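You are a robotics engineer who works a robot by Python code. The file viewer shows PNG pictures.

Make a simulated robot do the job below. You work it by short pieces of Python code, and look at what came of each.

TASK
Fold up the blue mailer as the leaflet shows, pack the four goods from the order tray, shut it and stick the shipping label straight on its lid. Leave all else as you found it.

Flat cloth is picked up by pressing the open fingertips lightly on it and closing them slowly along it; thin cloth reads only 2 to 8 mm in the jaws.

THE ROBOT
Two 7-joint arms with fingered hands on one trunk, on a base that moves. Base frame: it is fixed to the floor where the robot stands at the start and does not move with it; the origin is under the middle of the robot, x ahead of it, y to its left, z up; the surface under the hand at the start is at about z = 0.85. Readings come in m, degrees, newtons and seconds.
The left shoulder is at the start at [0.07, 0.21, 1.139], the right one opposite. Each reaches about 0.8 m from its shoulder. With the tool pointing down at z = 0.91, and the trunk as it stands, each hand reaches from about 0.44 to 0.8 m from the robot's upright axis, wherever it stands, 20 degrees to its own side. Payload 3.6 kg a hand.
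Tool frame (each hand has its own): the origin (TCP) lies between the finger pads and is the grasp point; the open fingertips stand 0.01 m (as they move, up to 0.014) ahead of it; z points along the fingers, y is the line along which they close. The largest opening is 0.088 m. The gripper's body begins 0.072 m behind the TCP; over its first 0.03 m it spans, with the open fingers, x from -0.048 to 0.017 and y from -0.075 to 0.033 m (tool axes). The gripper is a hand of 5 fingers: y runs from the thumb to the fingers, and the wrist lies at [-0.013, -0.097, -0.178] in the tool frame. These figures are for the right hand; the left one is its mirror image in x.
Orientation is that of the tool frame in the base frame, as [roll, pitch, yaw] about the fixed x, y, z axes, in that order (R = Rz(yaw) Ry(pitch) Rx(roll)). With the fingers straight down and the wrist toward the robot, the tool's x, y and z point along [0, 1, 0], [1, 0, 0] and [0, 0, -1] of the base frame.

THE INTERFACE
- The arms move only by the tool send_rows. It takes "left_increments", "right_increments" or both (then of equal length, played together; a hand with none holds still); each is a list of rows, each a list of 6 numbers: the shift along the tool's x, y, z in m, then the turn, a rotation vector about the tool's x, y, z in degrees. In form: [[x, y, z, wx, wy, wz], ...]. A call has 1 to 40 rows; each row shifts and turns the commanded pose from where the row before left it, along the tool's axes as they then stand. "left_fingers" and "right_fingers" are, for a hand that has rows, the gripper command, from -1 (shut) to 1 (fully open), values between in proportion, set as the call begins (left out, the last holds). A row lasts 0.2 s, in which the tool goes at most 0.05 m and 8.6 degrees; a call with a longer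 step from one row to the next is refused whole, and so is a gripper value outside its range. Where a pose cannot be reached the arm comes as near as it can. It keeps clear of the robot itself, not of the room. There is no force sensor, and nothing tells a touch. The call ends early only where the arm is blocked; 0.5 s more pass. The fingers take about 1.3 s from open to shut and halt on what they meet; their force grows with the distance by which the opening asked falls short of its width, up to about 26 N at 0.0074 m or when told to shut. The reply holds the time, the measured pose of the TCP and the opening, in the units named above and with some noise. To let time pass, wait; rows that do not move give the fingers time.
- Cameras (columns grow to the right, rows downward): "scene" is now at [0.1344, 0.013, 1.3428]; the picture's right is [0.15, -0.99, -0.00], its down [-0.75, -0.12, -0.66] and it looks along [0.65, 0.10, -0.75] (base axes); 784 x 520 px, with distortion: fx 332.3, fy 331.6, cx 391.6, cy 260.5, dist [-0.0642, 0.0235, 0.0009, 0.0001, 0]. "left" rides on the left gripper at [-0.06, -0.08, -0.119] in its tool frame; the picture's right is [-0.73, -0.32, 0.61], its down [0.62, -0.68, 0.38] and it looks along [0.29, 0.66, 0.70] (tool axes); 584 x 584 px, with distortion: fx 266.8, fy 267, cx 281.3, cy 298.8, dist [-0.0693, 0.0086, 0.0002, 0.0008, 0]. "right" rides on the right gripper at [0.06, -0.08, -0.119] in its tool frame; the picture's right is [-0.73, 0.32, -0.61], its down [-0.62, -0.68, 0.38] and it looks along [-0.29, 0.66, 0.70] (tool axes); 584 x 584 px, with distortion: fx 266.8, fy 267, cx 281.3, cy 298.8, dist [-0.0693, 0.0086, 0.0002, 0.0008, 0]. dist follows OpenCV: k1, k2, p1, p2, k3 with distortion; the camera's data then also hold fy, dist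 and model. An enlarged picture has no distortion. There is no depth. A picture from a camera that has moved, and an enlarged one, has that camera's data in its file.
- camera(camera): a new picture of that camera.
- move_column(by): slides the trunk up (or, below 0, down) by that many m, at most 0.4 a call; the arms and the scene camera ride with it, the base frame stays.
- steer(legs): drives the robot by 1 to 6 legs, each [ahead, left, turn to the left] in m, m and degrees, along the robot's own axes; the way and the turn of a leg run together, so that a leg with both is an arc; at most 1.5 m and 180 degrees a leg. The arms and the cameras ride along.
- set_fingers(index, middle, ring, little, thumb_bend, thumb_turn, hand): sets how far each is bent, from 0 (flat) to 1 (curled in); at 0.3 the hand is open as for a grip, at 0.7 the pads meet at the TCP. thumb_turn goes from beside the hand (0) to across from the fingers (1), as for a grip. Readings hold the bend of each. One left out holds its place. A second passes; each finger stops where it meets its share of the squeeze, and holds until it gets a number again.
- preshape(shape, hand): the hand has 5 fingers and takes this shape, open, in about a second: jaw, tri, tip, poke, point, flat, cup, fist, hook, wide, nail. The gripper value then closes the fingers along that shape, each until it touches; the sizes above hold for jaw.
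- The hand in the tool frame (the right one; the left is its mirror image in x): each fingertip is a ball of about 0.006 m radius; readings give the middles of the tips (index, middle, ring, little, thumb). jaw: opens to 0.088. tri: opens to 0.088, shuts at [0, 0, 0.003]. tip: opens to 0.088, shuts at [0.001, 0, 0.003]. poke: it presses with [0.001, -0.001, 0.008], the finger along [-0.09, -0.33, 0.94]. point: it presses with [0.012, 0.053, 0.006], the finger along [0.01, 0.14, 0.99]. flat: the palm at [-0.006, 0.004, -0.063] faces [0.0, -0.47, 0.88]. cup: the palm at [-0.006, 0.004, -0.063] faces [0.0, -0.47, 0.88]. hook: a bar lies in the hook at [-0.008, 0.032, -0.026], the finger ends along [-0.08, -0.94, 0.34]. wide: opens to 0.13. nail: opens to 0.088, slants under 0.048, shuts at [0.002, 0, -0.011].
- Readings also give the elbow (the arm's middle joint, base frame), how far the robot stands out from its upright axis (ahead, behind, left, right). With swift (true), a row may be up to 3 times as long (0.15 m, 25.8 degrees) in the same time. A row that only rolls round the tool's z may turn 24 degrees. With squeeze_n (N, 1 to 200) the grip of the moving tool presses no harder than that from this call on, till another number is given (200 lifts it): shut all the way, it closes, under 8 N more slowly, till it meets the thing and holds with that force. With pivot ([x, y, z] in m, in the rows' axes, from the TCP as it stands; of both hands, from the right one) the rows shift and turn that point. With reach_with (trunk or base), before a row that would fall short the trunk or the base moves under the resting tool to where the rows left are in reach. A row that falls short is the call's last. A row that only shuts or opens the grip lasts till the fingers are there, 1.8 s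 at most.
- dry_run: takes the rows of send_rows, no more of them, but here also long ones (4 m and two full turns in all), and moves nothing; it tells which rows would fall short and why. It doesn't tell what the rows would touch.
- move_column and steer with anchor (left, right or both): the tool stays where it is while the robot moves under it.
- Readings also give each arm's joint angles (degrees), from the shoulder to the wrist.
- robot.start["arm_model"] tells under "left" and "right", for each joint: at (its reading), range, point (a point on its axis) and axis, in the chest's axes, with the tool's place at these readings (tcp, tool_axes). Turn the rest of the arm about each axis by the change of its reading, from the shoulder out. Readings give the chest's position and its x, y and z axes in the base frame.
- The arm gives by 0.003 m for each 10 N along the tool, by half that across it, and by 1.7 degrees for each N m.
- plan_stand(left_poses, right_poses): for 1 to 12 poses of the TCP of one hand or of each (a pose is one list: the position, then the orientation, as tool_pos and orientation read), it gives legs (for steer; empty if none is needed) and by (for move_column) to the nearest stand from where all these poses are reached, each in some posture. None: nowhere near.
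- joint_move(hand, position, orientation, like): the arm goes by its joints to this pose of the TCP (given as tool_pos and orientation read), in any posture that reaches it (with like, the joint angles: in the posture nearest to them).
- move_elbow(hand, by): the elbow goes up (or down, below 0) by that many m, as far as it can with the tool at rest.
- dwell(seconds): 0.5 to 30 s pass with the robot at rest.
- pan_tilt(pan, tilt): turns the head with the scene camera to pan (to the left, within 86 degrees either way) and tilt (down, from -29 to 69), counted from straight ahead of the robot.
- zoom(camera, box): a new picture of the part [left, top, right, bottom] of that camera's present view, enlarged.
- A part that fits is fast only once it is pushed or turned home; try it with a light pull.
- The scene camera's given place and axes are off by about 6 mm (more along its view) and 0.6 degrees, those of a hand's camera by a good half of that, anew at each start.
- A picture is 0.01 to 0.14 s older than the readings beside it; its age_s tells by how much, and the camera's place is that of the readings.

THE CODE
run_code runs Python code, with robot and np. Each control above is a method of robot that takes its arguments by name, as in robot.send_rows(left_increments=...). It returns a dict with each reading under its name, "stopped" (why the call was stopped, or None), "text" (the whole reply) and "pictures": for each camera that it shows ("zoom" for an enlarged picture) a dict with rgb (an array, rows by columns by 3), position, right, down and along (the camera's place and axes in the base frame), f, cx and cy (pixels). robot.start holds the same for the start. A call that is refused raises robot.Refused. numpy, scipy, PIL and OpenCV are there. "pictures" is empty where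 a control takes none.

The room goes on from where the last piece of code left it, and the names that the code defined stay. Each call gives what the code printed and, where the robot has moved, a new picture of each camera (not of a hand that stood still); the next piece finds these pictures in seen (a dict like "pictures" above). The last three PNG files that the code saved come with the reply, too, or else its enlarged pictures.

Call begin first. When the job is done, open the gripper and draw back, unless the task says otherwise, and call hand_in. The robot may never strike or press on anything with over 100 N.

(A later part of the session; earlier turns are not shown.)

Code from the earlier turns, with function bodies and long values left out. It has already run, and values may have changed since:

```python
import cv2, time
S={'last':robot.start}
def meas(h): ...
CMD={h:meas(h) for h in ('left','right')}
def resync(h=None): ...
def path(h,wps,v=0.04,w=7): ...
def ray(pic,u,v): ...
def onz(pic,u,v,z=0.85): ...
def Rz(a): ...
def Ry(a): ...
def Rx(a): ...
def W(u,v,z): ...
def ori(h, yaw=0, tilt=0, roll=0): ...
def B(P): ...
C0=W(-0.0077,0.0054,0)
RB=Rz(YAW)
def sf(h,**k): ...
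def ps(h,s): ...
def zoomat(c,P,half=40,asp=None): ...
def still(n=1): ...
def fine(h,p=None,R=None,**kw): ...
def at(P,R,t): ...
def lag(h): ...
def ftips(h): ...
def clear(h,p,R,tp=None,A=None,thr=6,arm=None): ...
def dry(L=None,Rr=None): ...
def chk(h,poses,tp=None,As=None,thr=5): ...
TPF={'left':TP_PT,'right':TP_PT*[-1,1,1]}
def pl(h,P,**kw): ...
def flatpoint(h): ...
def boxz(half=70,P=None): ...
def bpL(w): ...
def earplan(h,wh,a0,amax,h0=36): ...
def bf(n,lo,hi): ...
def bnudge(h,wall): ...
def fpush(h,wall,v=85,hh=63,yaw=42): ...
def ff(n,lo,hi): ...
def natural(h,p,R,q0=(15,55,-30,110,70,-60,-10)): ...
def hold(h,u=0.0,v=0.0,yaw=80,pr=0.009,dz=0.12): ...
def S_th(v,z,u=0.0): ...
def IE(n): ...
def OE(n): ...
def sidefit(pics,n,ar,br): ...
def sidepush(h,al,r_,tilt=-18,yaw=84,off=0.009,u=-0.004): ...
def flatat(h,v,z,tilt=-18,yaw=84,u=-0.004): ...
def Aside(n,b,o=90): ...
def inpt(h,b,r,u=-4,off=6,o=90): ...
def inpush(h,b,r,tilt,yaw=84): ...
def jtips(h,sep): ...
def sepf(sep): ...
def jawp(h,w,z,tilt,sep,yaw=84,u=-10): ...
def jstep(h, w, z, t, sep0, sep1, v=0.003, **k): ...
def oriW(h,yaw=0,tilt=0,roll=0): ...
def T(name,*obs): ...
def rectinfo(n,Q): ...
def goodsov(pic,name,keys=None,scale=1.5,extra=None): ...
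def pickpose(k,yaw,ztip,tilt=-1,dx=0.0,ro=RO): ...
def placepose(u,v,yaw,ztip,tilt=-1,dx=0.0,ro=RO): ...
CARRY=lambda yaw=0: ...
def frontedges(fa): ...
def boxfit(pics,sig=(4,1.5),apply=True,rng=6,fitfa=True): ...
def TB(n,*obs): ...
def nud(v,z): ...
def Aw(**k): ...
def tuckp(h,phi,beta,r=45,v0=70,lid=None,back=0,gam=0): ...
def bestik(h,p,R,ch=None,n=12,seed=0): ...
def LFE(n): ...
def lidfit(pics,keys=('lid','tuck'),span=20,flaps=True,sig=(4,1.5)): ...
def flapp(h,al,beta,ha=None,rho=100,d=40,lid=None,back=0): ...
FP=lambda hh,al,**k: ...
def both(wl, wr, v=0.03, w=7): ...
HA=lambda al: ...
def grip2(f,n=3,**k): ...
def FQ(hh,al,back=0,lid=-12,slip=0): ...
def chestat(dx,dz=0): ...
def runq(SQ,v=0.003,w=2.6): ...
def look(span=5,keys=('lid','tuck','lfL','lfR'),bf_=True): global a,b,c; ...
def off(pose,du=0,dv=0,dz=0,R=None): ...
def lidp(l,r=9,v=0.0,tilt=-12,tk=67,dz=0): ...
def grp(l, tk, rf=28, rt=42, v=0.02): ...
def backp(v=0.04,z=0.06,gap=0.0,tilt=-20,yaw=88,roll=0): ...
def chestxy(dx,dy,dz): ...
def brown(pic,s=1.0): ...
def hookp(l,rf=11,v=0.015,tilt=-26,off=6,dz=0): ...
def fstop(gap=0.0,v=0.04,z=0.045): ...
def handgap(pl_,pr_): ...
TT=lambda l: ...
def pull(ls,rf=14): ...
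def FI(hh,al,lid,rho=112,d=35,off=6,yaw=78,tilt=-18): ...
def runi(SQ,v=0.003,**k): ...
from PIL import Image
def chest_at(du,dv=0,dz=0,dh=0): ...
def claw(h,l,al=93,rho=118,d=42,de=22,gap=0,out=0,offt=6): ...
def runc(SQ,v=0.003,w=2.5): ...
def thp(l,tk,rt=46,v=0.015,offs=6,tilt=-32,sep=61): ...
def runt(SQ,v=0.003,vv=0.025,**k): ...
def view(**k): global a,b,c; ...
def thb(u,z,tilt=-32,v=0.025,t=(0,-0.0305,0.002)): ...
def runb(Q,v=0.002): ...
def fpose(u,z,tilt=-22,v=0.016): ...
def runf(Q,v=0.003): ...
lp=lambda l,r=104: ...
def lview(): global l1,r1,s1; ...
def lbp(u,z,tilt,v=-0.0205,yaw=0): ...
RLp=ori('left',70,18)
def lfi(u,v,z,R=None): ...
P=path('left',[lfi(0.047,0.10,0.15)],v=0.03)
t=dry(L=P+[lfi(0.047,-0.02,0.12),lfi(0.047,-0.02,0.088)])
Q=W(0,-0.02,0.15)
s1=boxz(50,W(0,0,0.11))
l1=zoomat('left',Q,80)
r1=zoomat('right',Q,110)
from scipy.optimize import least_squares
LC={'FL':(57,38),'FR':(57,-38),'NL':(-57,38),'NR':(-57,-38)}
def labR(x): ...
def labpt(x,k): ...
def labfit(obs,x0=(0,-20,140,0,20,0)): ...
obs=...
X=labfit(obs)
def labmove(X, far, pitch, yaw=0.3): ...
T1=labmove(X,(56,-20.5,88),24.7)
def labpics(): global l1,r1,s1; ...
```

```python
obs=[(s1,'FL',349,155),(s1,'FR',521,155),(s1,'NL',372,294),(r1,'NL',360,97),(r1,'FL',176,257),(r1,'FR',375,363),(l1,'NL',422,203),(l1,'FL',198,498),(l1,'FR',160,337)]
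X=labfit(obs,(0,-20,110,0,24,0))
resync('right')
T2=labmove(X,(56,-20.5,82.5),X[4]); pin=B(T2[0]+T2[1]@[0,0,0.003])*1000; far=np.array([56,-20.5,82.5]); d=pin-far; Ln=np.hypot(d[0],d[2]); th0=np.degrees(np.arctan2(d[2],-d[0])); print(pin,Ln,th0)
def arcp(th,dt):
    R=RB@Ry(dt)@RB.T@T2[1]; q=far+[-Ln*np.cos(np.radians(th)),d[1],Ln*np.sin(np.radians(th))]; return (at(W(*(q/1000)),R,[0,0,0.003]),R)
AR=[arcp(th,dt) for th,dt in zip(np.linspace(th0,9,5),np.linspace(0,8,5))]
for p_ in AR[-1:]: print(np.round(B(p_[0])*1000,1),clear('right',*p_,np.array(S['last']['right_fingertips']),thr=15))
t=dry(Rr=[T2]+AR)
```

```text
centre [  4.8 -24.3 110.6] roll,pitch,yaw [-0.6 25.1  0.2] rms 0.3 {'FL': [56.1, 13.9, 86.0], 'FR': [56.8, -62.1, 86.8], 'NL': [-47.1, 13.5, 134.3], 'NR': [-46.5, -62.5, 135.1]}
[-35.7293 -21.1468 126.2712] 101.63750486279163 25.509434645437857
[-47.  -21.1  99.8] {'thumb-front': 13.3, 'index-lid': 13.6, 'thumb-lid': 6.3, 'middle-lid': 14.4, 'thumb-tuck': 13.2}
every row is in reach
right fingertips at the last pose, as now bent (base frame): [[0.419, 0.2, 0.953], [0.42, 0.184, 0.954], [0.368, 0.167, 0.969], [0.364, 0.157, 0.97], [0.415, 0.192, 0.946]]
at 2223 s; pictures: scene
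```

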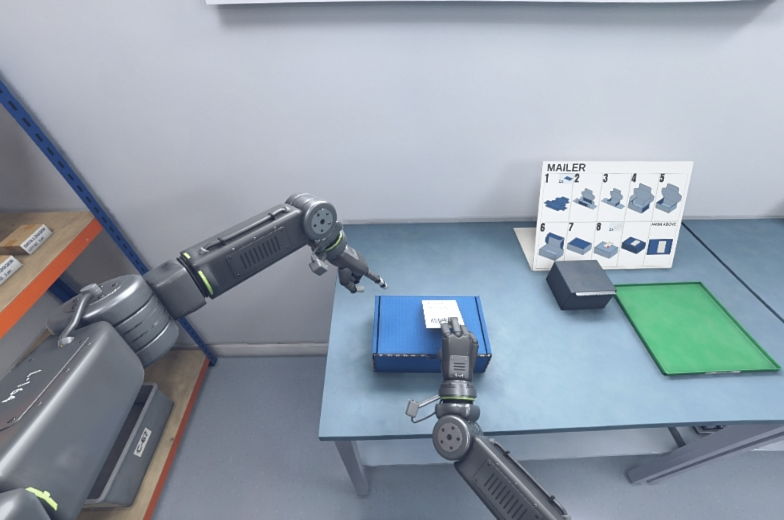

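```python
pl('right',path('right',[T2],v=0.002),quiet=True); still(); print(np.round(lag('right'),1))
pl('right',path('right',AR,v=0.0025,w=1.5),quiet=True); r=still(); print(np.round(lag('right'),1),ftips('right')[[0,1,4]]); labpics()
```

```text
[0.6 1.3 1. ]
[0.7 1.  0.1] [[-41.8 -12.1 101.2]
 [-41.7 -28.1 102. ]
 [-46.6 -19.7  92.5]]
at 2229 s; pictures: scene, right, a.png, b.png, c.png
```

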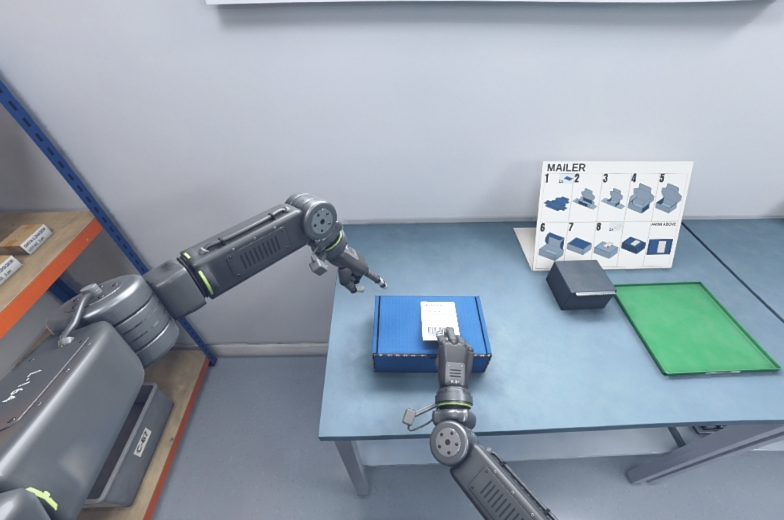

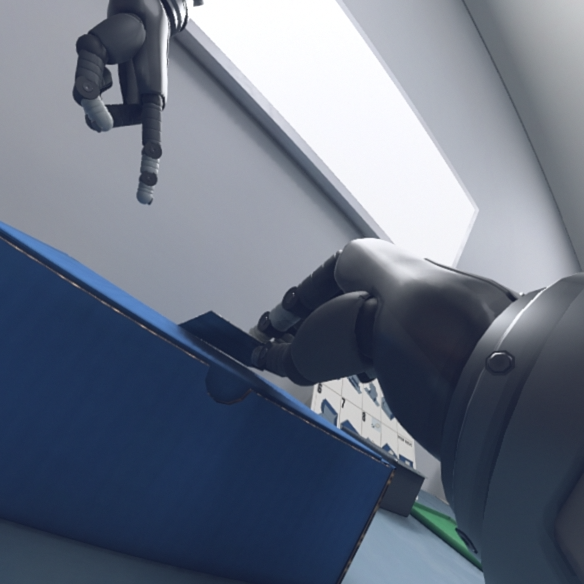

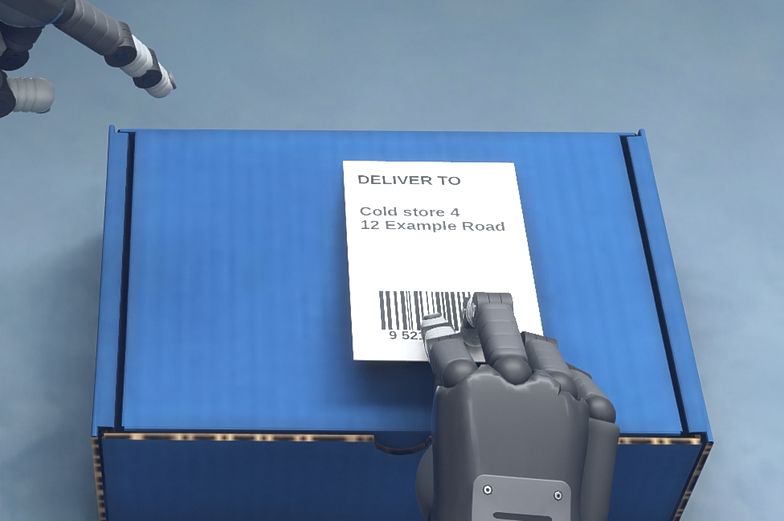

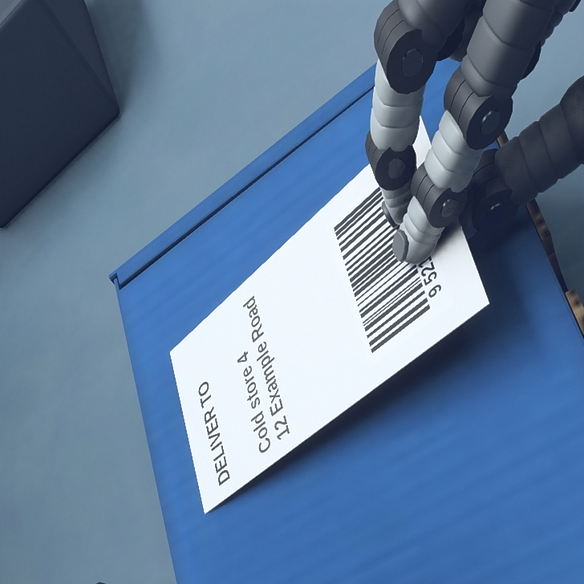

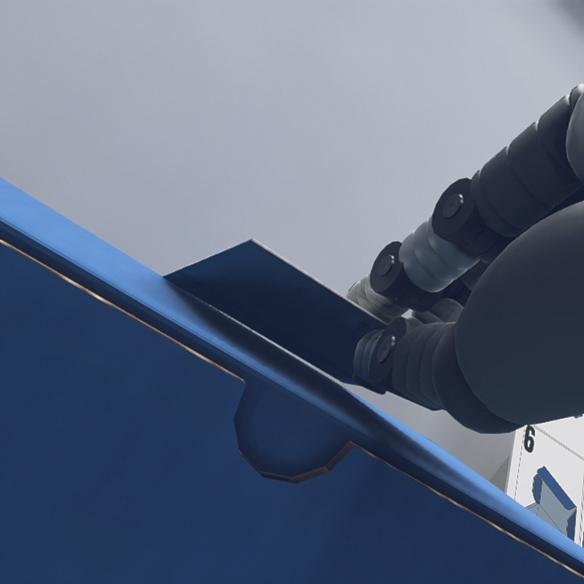

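```python
obs=[(s1,'FL',343,161),(s1,'FR',513,163),(s1,'NL',353,360),(r1,'NL',251,239),(l1,'NL',489,304),(l1,'FL',205,513),(l1,'FR',170,351)]
X=labfit(obs,(0,-20,90,0,9,0))
def labquad(z=0.083):
    # far edge and left edge of the white patch in the scene picture, on the lid plane
    p=boxz(50,W(0,0,0.09)); im=p['rgb'].astype(int); m=((im.min(2)>205)&(im[...,0]>im[...,2]-35)).astype(np.uint8)
    n,lb,st,_=cv2.connectedComponentsWithStats(m); k=1+st[1:,4].argmax(); ys,xs=np.nonzero(lb==k)
    out={}
    for nm,sc in (('FL',-xs-ys),('FR',xs-ys*1.5),('NL',-xs+ys),('NR',xs+ys)):
        i=sc.argmax(); out[nm]=np.round(B(onz(p,xs[i],ys[i],0.85+z))[:2]*1000,1).tolist()
    print(out); Image.fromarray(p['rgb']).save('a.png'); return p
labquad()
sf('right',index=0.55,middle=0.55); r=still(); print(r['right_bend'],ftips('right')[[0,1,4]]); labquad()
pl('right',path('right',[off(CMD['right'],du=-0.004)],v=0.002),quiet=True); still(); print(ftips('right')[4]); labquad()
Image.fromarray(zoomat('left',W(0,-0.02,0.10),95)['rgb']).save('b.png')
```

```text
centre [  0.8 -20.3  90.4] roll,pitch,yaw [-1.3  9.8 -1.2] rms 0.36 {'FL': [57.6, 16.5, 79.8], 'FR': [56.3, -59.5, 81.5], 'NL': [-54.7, 18.9, 99.3], 'NR': [-56.0, -57.1, 100.9]}
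{'FL': [55.7, 16.4], 'FR': [55.5, -59.0], 'NL': [-44.7, 16.8], 'NR': [-32.5, -61.0]}
[0.69, 0.67, 1.0, 1.0, 0.7, 1.0] [[-42.3 -12.7 100.5]
 [-40.  -28.4 106. ]
 [-47.9 -20.1  92.2]]
{'FL': [55.4, 16.4], 'FR': [71.0, -60.4], 'NL': [-51.8, 16.3], 'NR': [-32.8, -61.8]}
[-52.7 -20.3  92. ]
{'FL': [52.1, 13.9], 'FR': [67.1, -63.1], 'NL': [-55.8, 16.1], 'NR': [-37.9, -62.3]}
at 2232 s; pictures: scene, right, a.png, b.png
```

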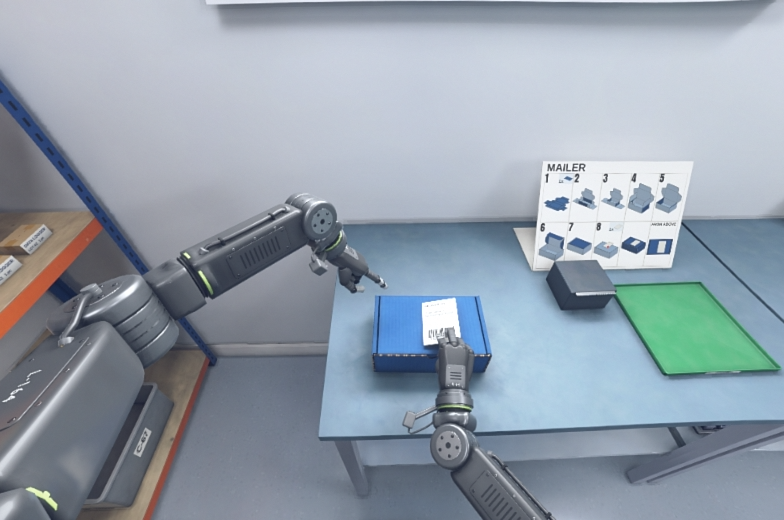

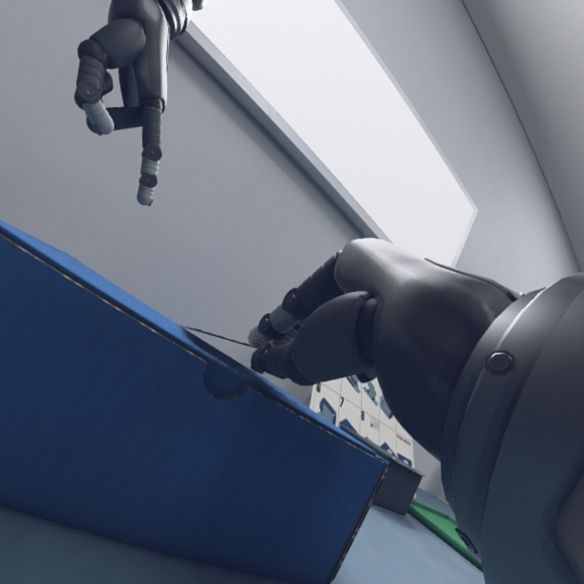

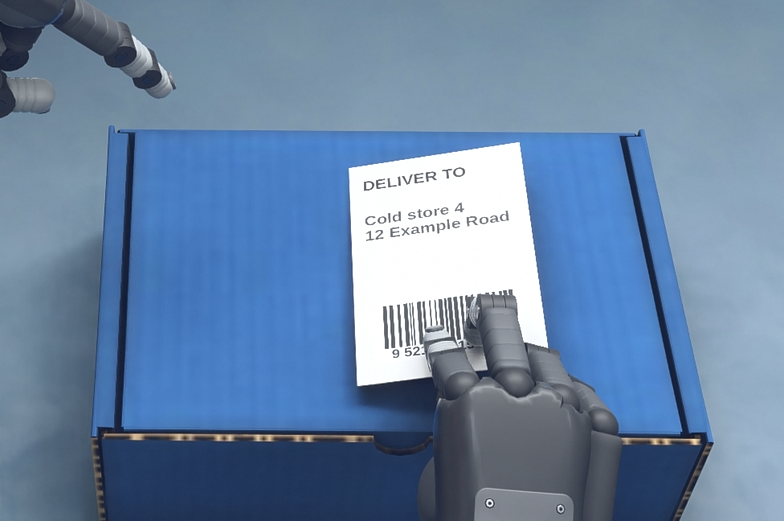

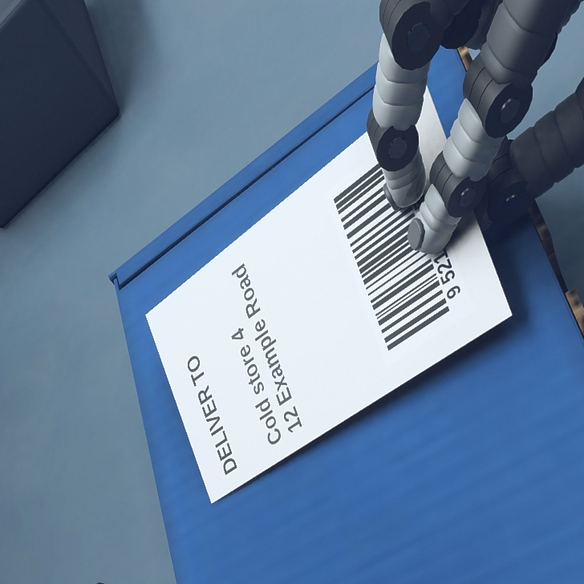

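```python
r=still(2); print(r['right_bend'],r['right_shape'],ftips('right')[[0,1,4]]); print(r.get('text','')[:300])
pl('right',path('right',[off(CMD['right'],du=0.004)],v=0.002),quiet=True); r=still(); print(r['right_bend'],ftips('right')[[0,1,4]]); labquad()
```

```text
[0.68, 0.67, 1.0, 1.0, 0.7, 1.0] fingers [[-46.2 -13.4 100.8]
 [-44.7 -28.7 105.9]
 [-52.7 -20.3  92.1]]
t: 2232.8
left_tool_pos: [0.467, 0.3995, 1.0051]
left_orientation: [-162.0, 0.2, 25.7]
left_opening: 0.04
left_shape: fingers
left_bend: [0.0, 1.0, 1.0, 1.0, 0.98, 0.88]
left_fingertips: [[-0.0098, 0.0808, -0.021], [0.0085, -0.0063, -0.0476], [0.0206, -0.0086, -0.0531], [0.0307, -0.0082, -0.0552], [
[0.66, 0.64, 1.0, 1.0, 0.7, 1.0] [[-39.4 -12.3 104.2]
 [-38.7 -29.4 111.1]
 [-46.8 -20.7  94.4]]
{'FL': [57.8, 10.9], 'FR': [69.5, -66.1], 'NL': [-47.6, 16.5], 'NR': [-32.7, -62.6]}
at 2235 s; pictures: scene, right, a.png
```

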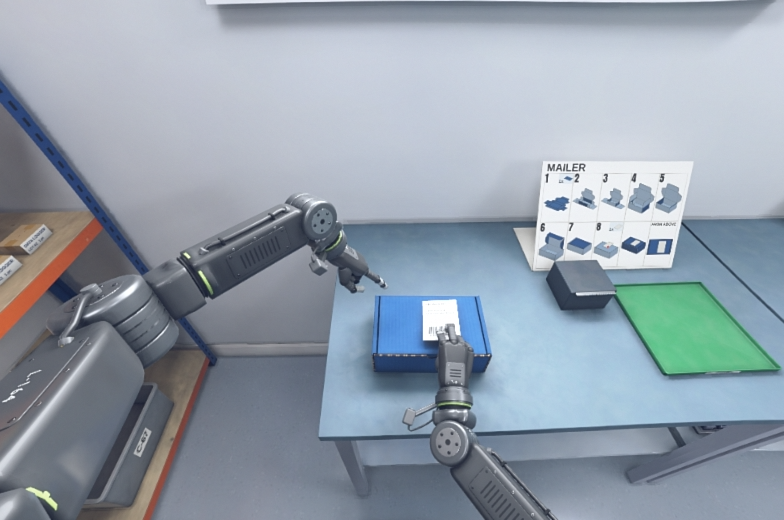

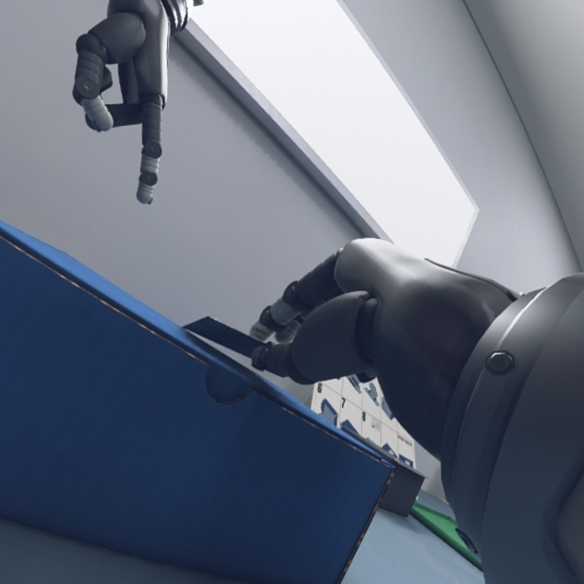

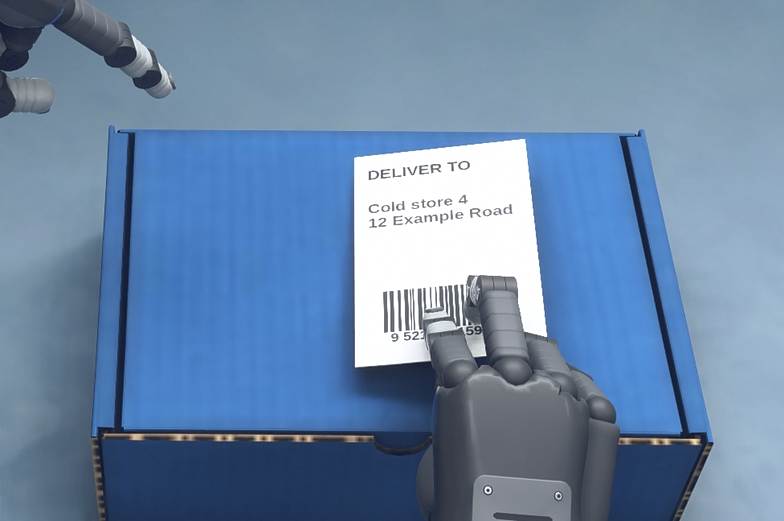

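```python
for i in range(3):
    r=still(4); print(r['t'],r['right_bend'],ftips('right')[[0,1,4]].tolist())
labquad(); labpics()
```

```text
2236.9 [0.6, 0.55, 1.0, 1.0, 0.72, 1.0] [[-34.7, -16.9, 113.2], [-32.9, -30.8, 117.5], [-46.3, -20.1, 95.0]]
2238.9 [0.54, 0.55, 1.0, 1.0, 0.73, 1.0] [[-32.3, -16.9, 118.8], [-32.9, -30.8, 117.5], [-46.3, -20.1, 95.0]]
2240.9 [0.52, 0.55, 1.0, 1.0, 0.74, 1.0] [[-31.3, -16.9, 120.7], [-32.9, -30.8, 117.5], [-46.3, -20.1, 95.0]]
{'FL': [56.9, 12.7], 'FR': [52.9, -62.7], 'NL': [-40.4, 16.5], 'NR': [-32.4, -61.8]}
at 2241 s; pictures: scene, right, a.png, b.png, c.png
```

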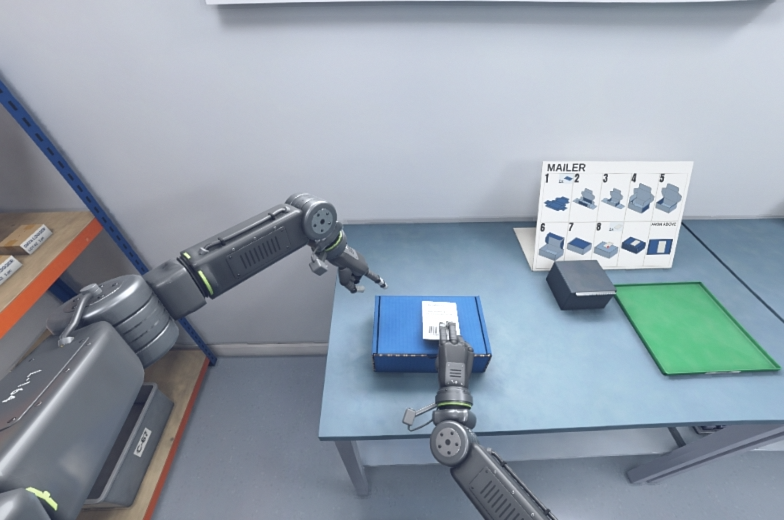

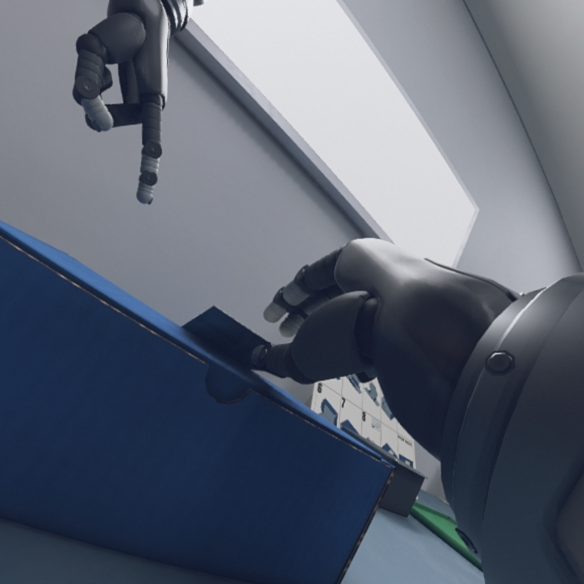

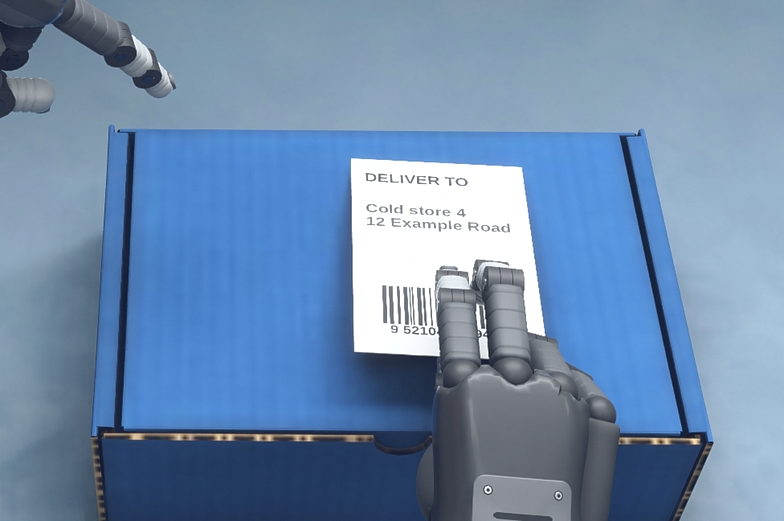

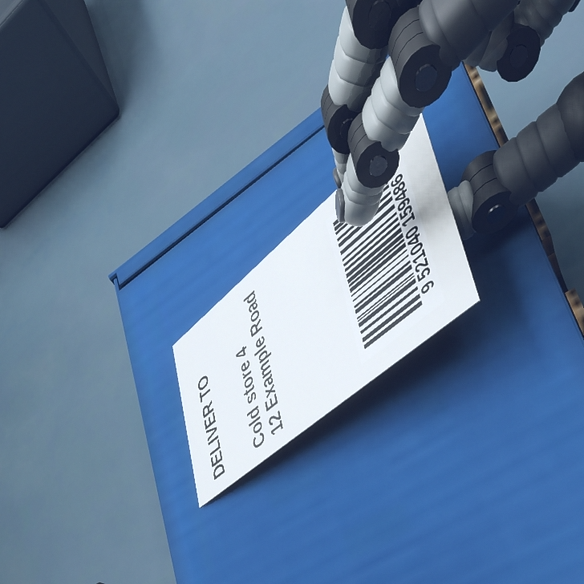

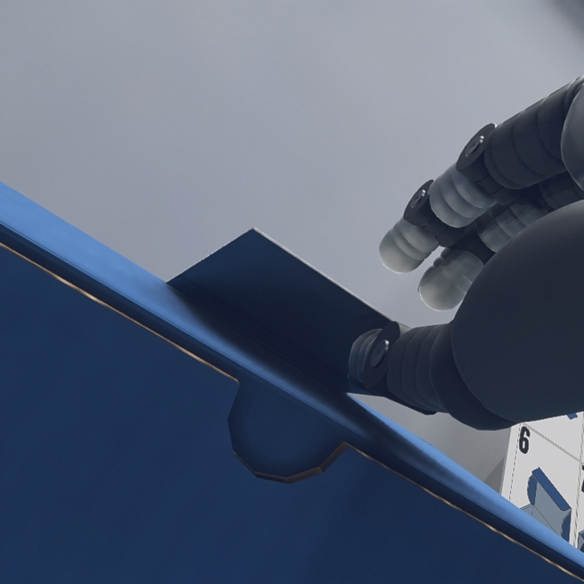

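```python
sf('right',thumb_bend=0.72,index=0.45,middle=0.45); r=still(); print(r['right_bend'],ftips('right')[[0,1,4]].tolist())
def labedge(z=0.083):
    p=boxz(50,W(0,0,0.09)); im=p['rgb'].astype(float); g=im[...,0]; m=((im.min(2)>205)&(im[...,0]>im[...,2]-35)).astype(np.uint8)
    n,lb,st,_=cv2.connectedComponentsWithStats(m); k=1+st[1:,4].argmax(); M=lb==k; ys,xs=np.nonzero(M); i=(-xs-ys).argmax(); x0,y0=xs[i],ys[i]
    def top(x,y):
        col=g[y-12:y+6,x]; lo,hi=col[:3].mean(),col[-3:].mean(); return y-12+((hi-col)/(hi-lo)).clip(0,1).sum()-0.5
    P=np.array([B(onz(p,x,top(x,np.nonzero(M[:,x])[0].min()),0.85+z))*1000 for x in range(x0+12,x0+155,4)])
    k_,c_=np.polyfit(P[:,1],P[:,0],1); fl=B(onz(p,x0,y0,0.85+z))*1000
    print('far edge yaw %.2f'%(-np.degrees(np.arctan(k_))),'centre u %.1f v %.1f'%(k_*(fl[1]-38)+c_,fl[1]-38)); Image.fromarray(p['rgb']).save('a.png'); return -np.degrees(np.arctan(k_))
y_=labedge()
pl('right',path('right',[off(CMD['right'],dv=np.radians(y_-0.3)*0.102)],v=0.0015),quiet=True); still(); print(ftips('right')[4]); labedge()
```

```text
[0.48, 0.45, 1.0, 1.0, 0.75, 1.0] [[-28.5, -17.2, 125.0], [-27.5, -32.0, 127.9], [-46.3, -19.4, 93.6]]
far edge yaw -2.96 centre u 56.2 v -25.3
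[-46.4 -25.4  92. ]
far edge yaw -0.06 centre u 56.5 v -25.6
at 2245 s; pictures: scene, right, a.png
```

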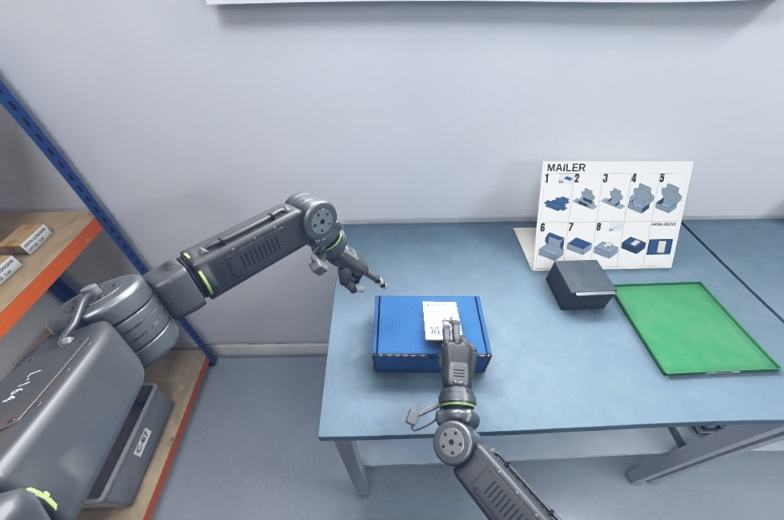

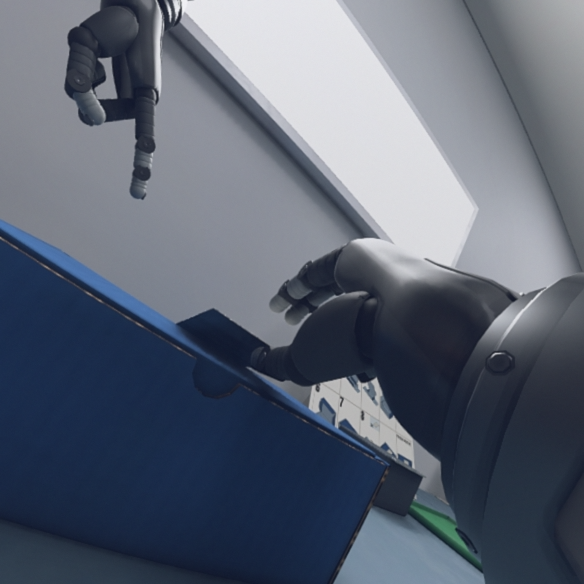

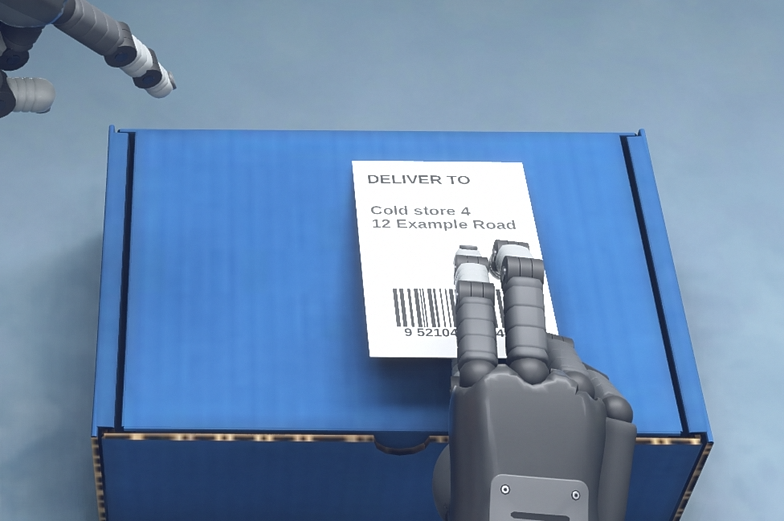

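```python
pl('right',path('right',[off(CMD['right'],du=-0.003)],v=0.0015),quiet=True); r=still(); print(ftips('right')[4],r['right_bend']); labedge()
```

```text
[-49.9 -25.9  93.3] [0.4, 0.45, 1.0, 1.0, 0.75, 1.0]
far edge yaw -0.21 centre u 56.0 v -25.6
at 2246 s; pictures: scene, right, a.png
```

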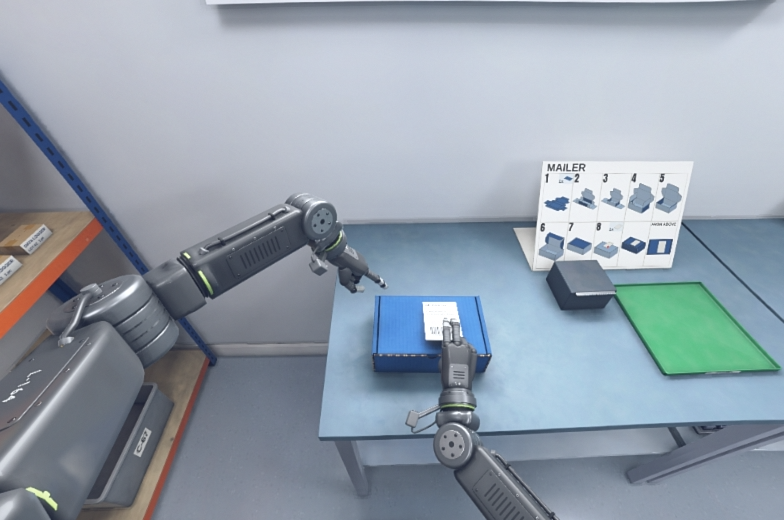

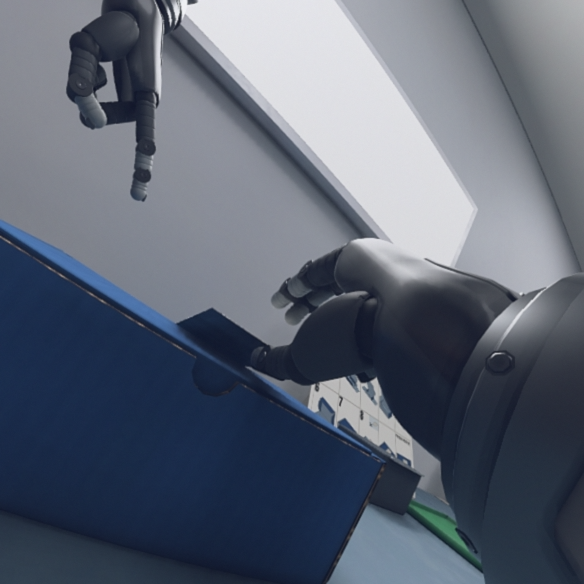

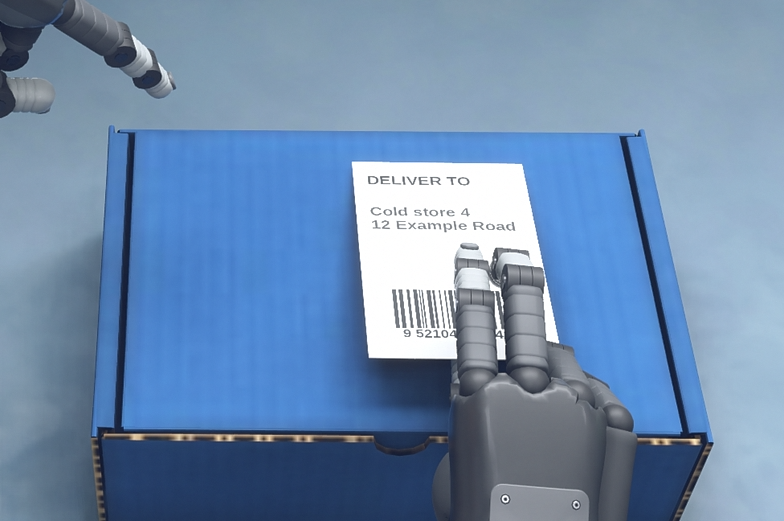

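```python
for d_ in (0.004,0.004,0.005,0.012):
    pl('right',path('right',[off(CMD['right'],du=-d_)],v=0.0015),quiet=True); r=still(); print(ftips('right')[4],r['right_bend']); y_=labedge()
    if abs(y_)>2.5: break
Image.fromarray(zoomat('left',W(0,-0.02,0.10),95)['rgb']).save('b.png')
```

```text
[-52.6 -26.5  92.8] [0.34, 0.45, 1.0, 1.0, 0.75, 1.0]
far edge yaw -0.09 centre u 55.6 v -25.6
[-57.6 -27.1  93.7] [0.31, 0.45, 1.0, 1.0, 0.75, 1.0]
far edge yaw 0.21 centre u 55.7 v -25.6
[-63.8 -25.6  92.2] [0.31, 0.45, 1.0, 1.0, 0.74, 1.0]
far edge yaw 0.64 centre u 58.7 v -25.7
[-74.1 -27.3  93. ] [0.32, 0.45, 1.0, 1.0, 0.75, 1.0]
far edge yaw 0.63 centre u 58.7 v -25.8
at 2255 s; pictures: scene, right, a.png, b.png
```

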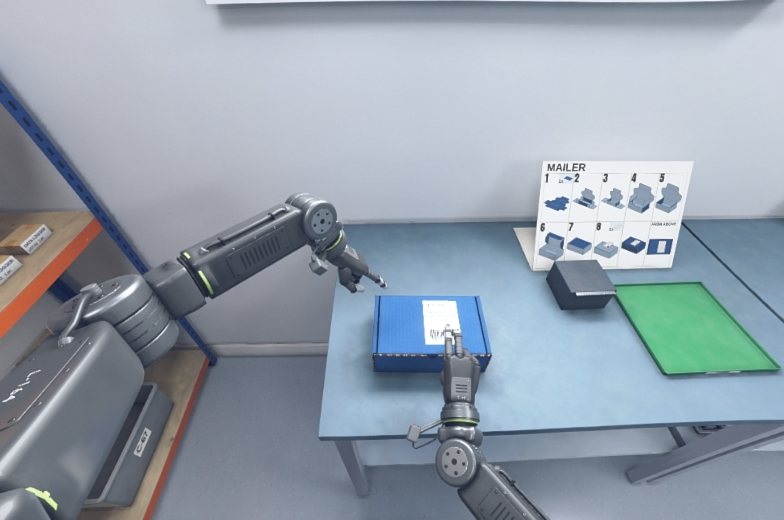

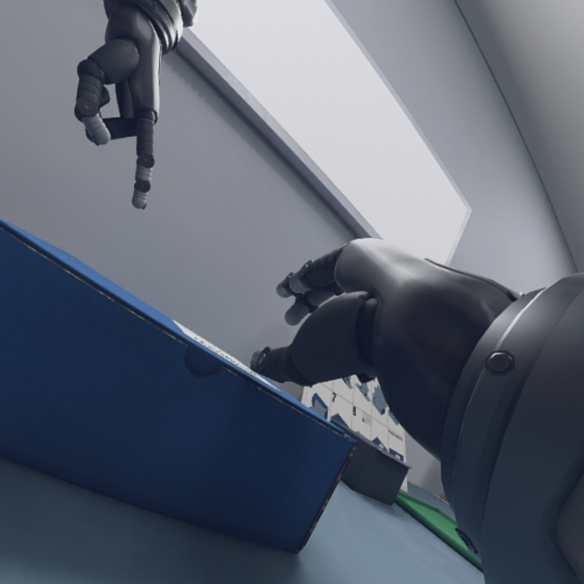

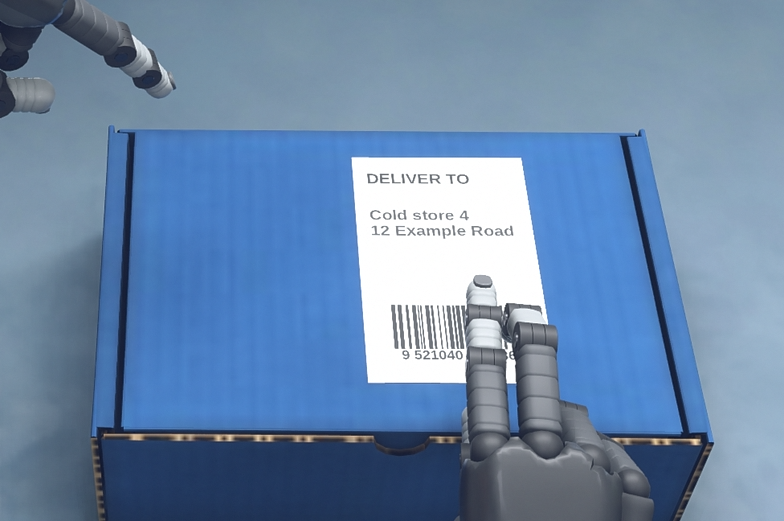

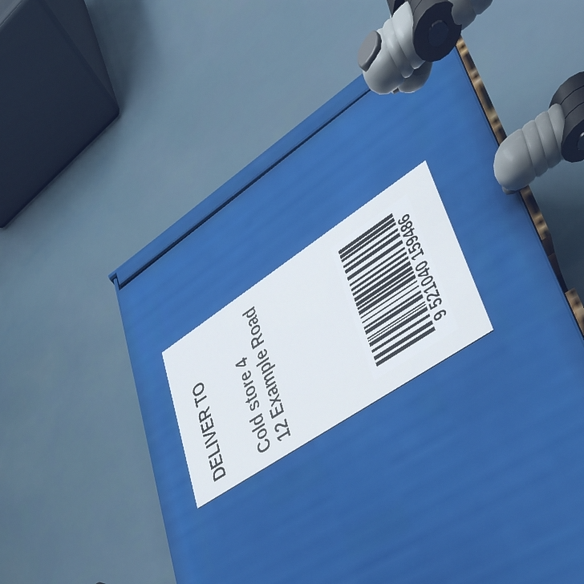

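```python
P=path('right',[(*off(CMD['right'],du=-0.02,dz=0.02),0.008),off(CMD['right'],du=-0.02,dv=-0.06,dz=0.07),(W(-0.10,-0.28,0.17),ori('right',10,-45))],v=0.025); t=dry(Rr=P); print(chk('right',P))
pl('right',P,quiet=True,squeeze_n=200); ps('right','jaw'); still()
pl('left',path('left',[off(CMD['left'],dz=0.03)],v=0.02),quiet=True); ps('left','poke'); r=still(); TPK=np.array(r['left_fingertips']); print(TPK)
RK=ori('left',60,-10)
def pk(u,v,z): return (at(W(u/1000,v/1000,z/1000),RK,TPK[0]),RK)
P=path('left',[pk(42,-26,125)],v=0.025); print(chk('left',P,tp=TPK)); t=dry(L=P+[pk(42,-26,88),pk(42,-50,88),pk(-40,-50,88),pk(-40,0,88)]); print(clear('left',*pk(0,-26,88),TPK,thr=20))
if 'every row' in t: pl('left',P,quiet=True); fine('left'); print(ftips('left')[0])
labedge()
```

```text
every row is in reach
right fingertips at the last pose, as now bent (base frame): [[0.419, -0.058, 1.051], [0.414, -0.074, 1.04], [0.353, -0.103, 1.053], [0.352, -0.113, 1.055], [0.384, -0.074, 1.013]]
{}
[[-0.0019  0.0004  0.003 ]
 [ 0.0079 -0.0028 -0.0395]
 [ 0.0216 -0.0058 -0.0455]
 [ 0.0313 -0.0072 -0.0517]
 [-0.0045 -0.0034 -0.0345]]
{}
every row is in reach
left fingertips at the last pose, as now bent (base frame): [[0.419, 0.211, 0.938], [0.421, 0.226, 0.98], [0.429, 0.237, 0.985], [0.436, 0.245, 0.991], [0.411, 0.218, 0.974]]
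{'index-lid': -0.4}
left pos [0.5035 0.1972 0.9769] err mm [-0.8  0.7 -1. ] rot err [-0.1  0.1  0.2] open 0.0003 t 2268.5
[ 41.3 -25.3 124. ]
far edge yaw 0.33 centre u 58.7 v -32.9
at 2269 s; pictures: scene, right, left, a.png
```

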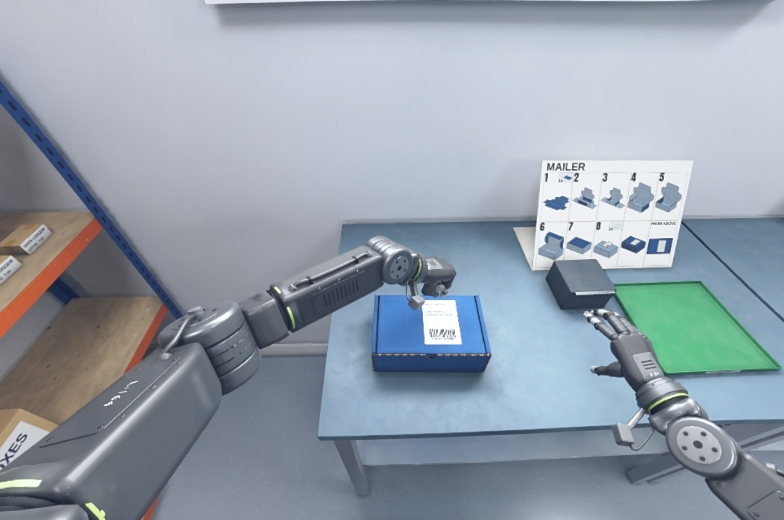

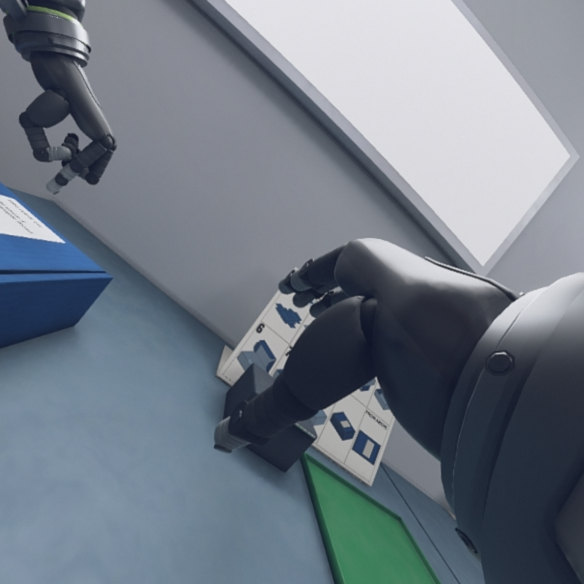

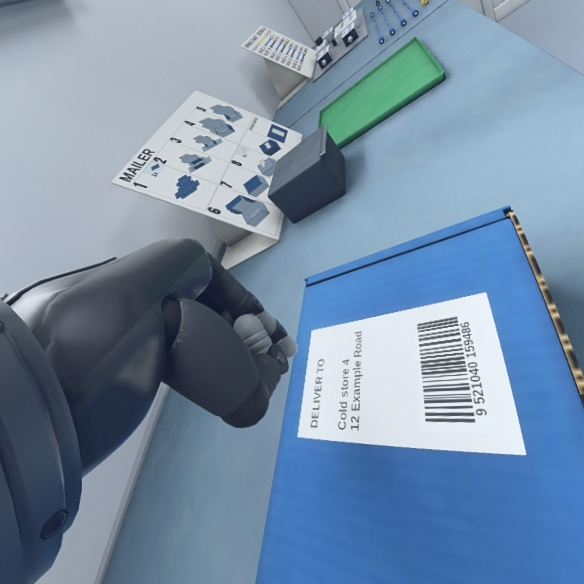

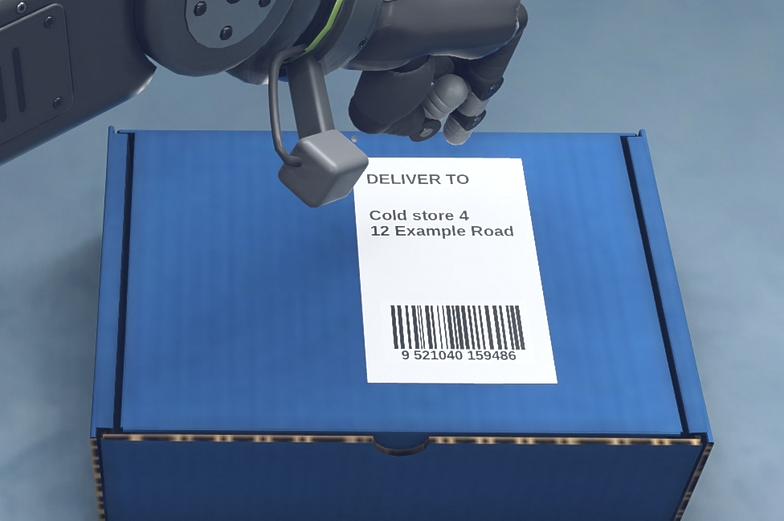

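```python
def pressat(u,v,z0,zs,hold_=1):
    pl('left',path('left',[(*pk(u,v,z0+10),0.012),(*pk(u,v,z0),0.003)]),quiet=True); still()
    print('at',u,v,'start',ftips('left')[0],np.round(lag('left'),1))
    for z in zs:
        r=pl('left',path('left',[pk(u,v,z)],v=0.0015),quiet=True); r2=still()
        print('  cmd',z,'tip',ftips('left')[0],'lag',np.round(lag('left'),1),r2['left_bend'][0],r['stopped'])
        if lag('left')[2]>4.5 or r['stopped']: break
    still(hold_)
pressat(42,-26,92,[89,87,85,83])
Image.fromarray(zoomat('right',W(0.0,-0.03,0.085),70)['rgb']).save('b.png'); Image.fromarray(boxz(50,W(0,0,0.09))['rgb']).save('a.png')
```

```text
at 42 -26 start [ 42.  -26.9  92. ] [ 0.  -0.9  0. ]
  cmd 89 tip [ 42.7 -26.7  86.7] lag [ 0.7 -0.7 -2.3] 0.71 None
  cmd 87 tip [ 42.  -27.5  86.1] lag [ 0.6 -1.8 -1. ] 0.71 None
  cmd 85 tip [ 43.7 -28.1  85.5] lag [ 0.5 -1.6  0.6] 0.71 None
  cmd 83 tip [ 44.4 -28.1  84.9] lag [ 1.2 -1.5  2. ] 0.71 None
at 2277 s; pictures: scene, left, b.png, a.png
```

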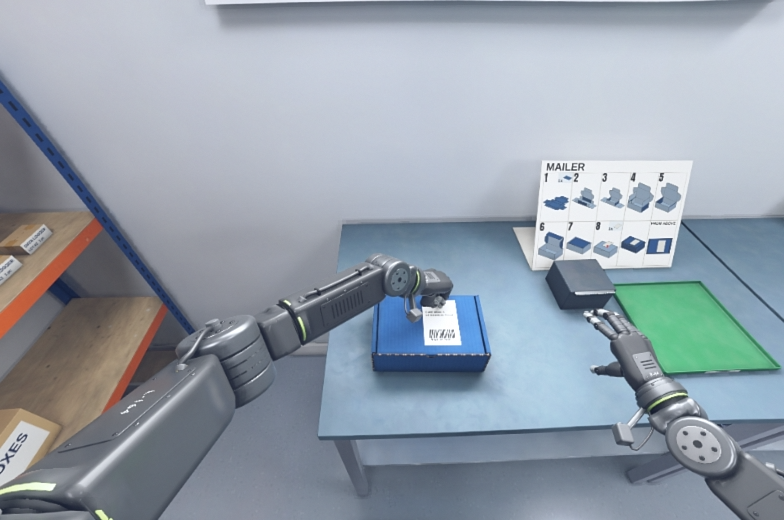

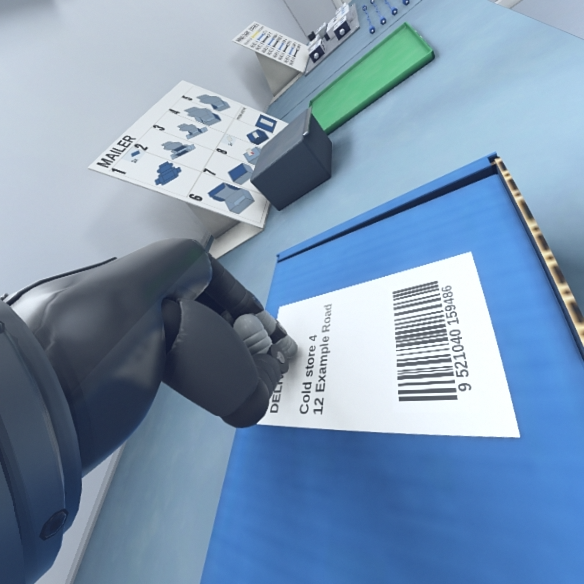

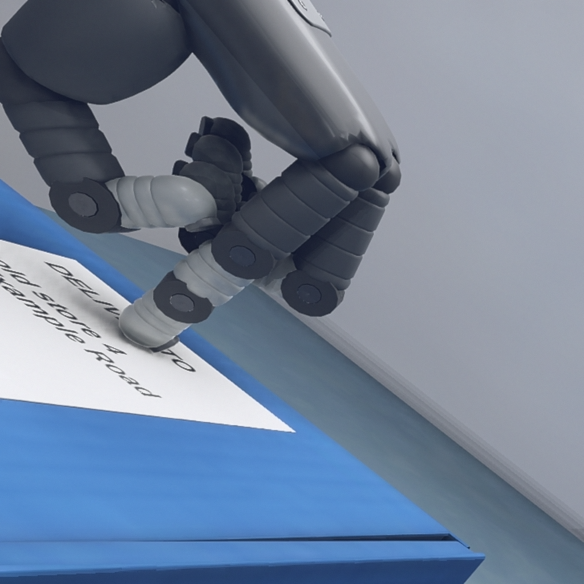

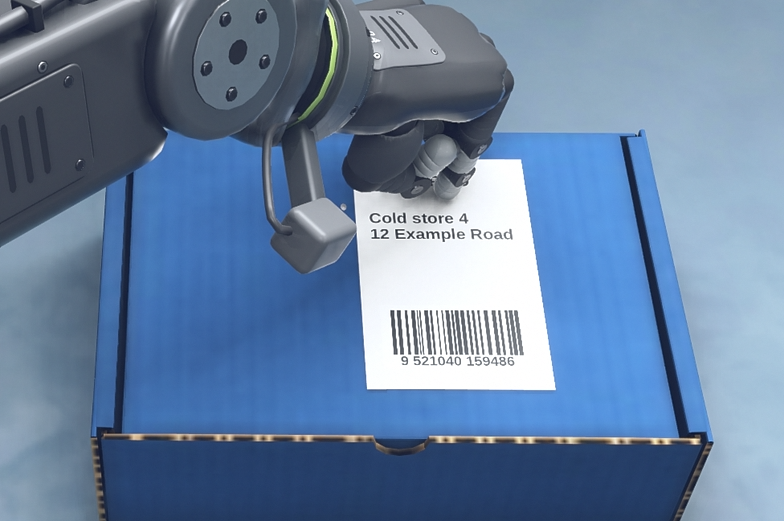

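```python
def liftf(z=100):
    p=B(CMD['left'][0]+CMD['left'][1]@TPK[0])*1000; pl('left',path('left',[pk(p[0],p[1],z)],v=0.004),quiet=True)
liftf(); still(); Image.fromarray(boxz(50,W(0,0,0.09))['rgb']).save('c.png')
pressat(2,-26,89,[86,84,82,80.5]); Image.fromarray(boxz(50,W(0,0,0.09))['rgb']).save('a.png'); liftf()
pressat(-38,-26,87,[84,82,80,78.5]); Image.fromarray(boxz(50,W(0,0,0.09))['rgb']).save('b.png'); liftf(); still()
```

```text
at 2 -26 start [  1.7 -25.9  87.5] [ 0.5 -0.3 -2. ]
  cmd 86 tip [  1.2 -25.7  84.7] lag [ 0.  -0.1 -1.8] 0.71 None
  cmd 84 tip [  2.  -25.9  84.4] lag [ 0.1 -0.2  0. ] 0.71 None
  cmd 82 tip [  2.6 -25.5  83.1] lag [ 1.2 -0.5 -0.1] 0.71 None
  cmd 80.5 tip [  2.3 -25.5  83.1] lag [ 0.9 -0.5  1.4] 0.71 None
at -38 -26 start [-38.6 -25.7  83.7] [-0.7  0.5 -3.1]
  cmd 84 tip [-38.5 -26.7  82.4] lag [-0.4 -0.4 -2.1] 0.71 None
  cmd 82 tip [-38.7 -27.   82.1] lag [-0.5 -0.7 -0.4] 0.71 None
  cmd 80 tip [-39.2 -25.3  81.7] lag [-0.5  0.3  2.3] 0.71 None
  cmd 78.5 tip [-39.1 -25.9  83.2] lag [-0.4  0.1  3.9] 0.71 None
at 2299 s; pictures: scene, left, c.png, a.png, b.png
```

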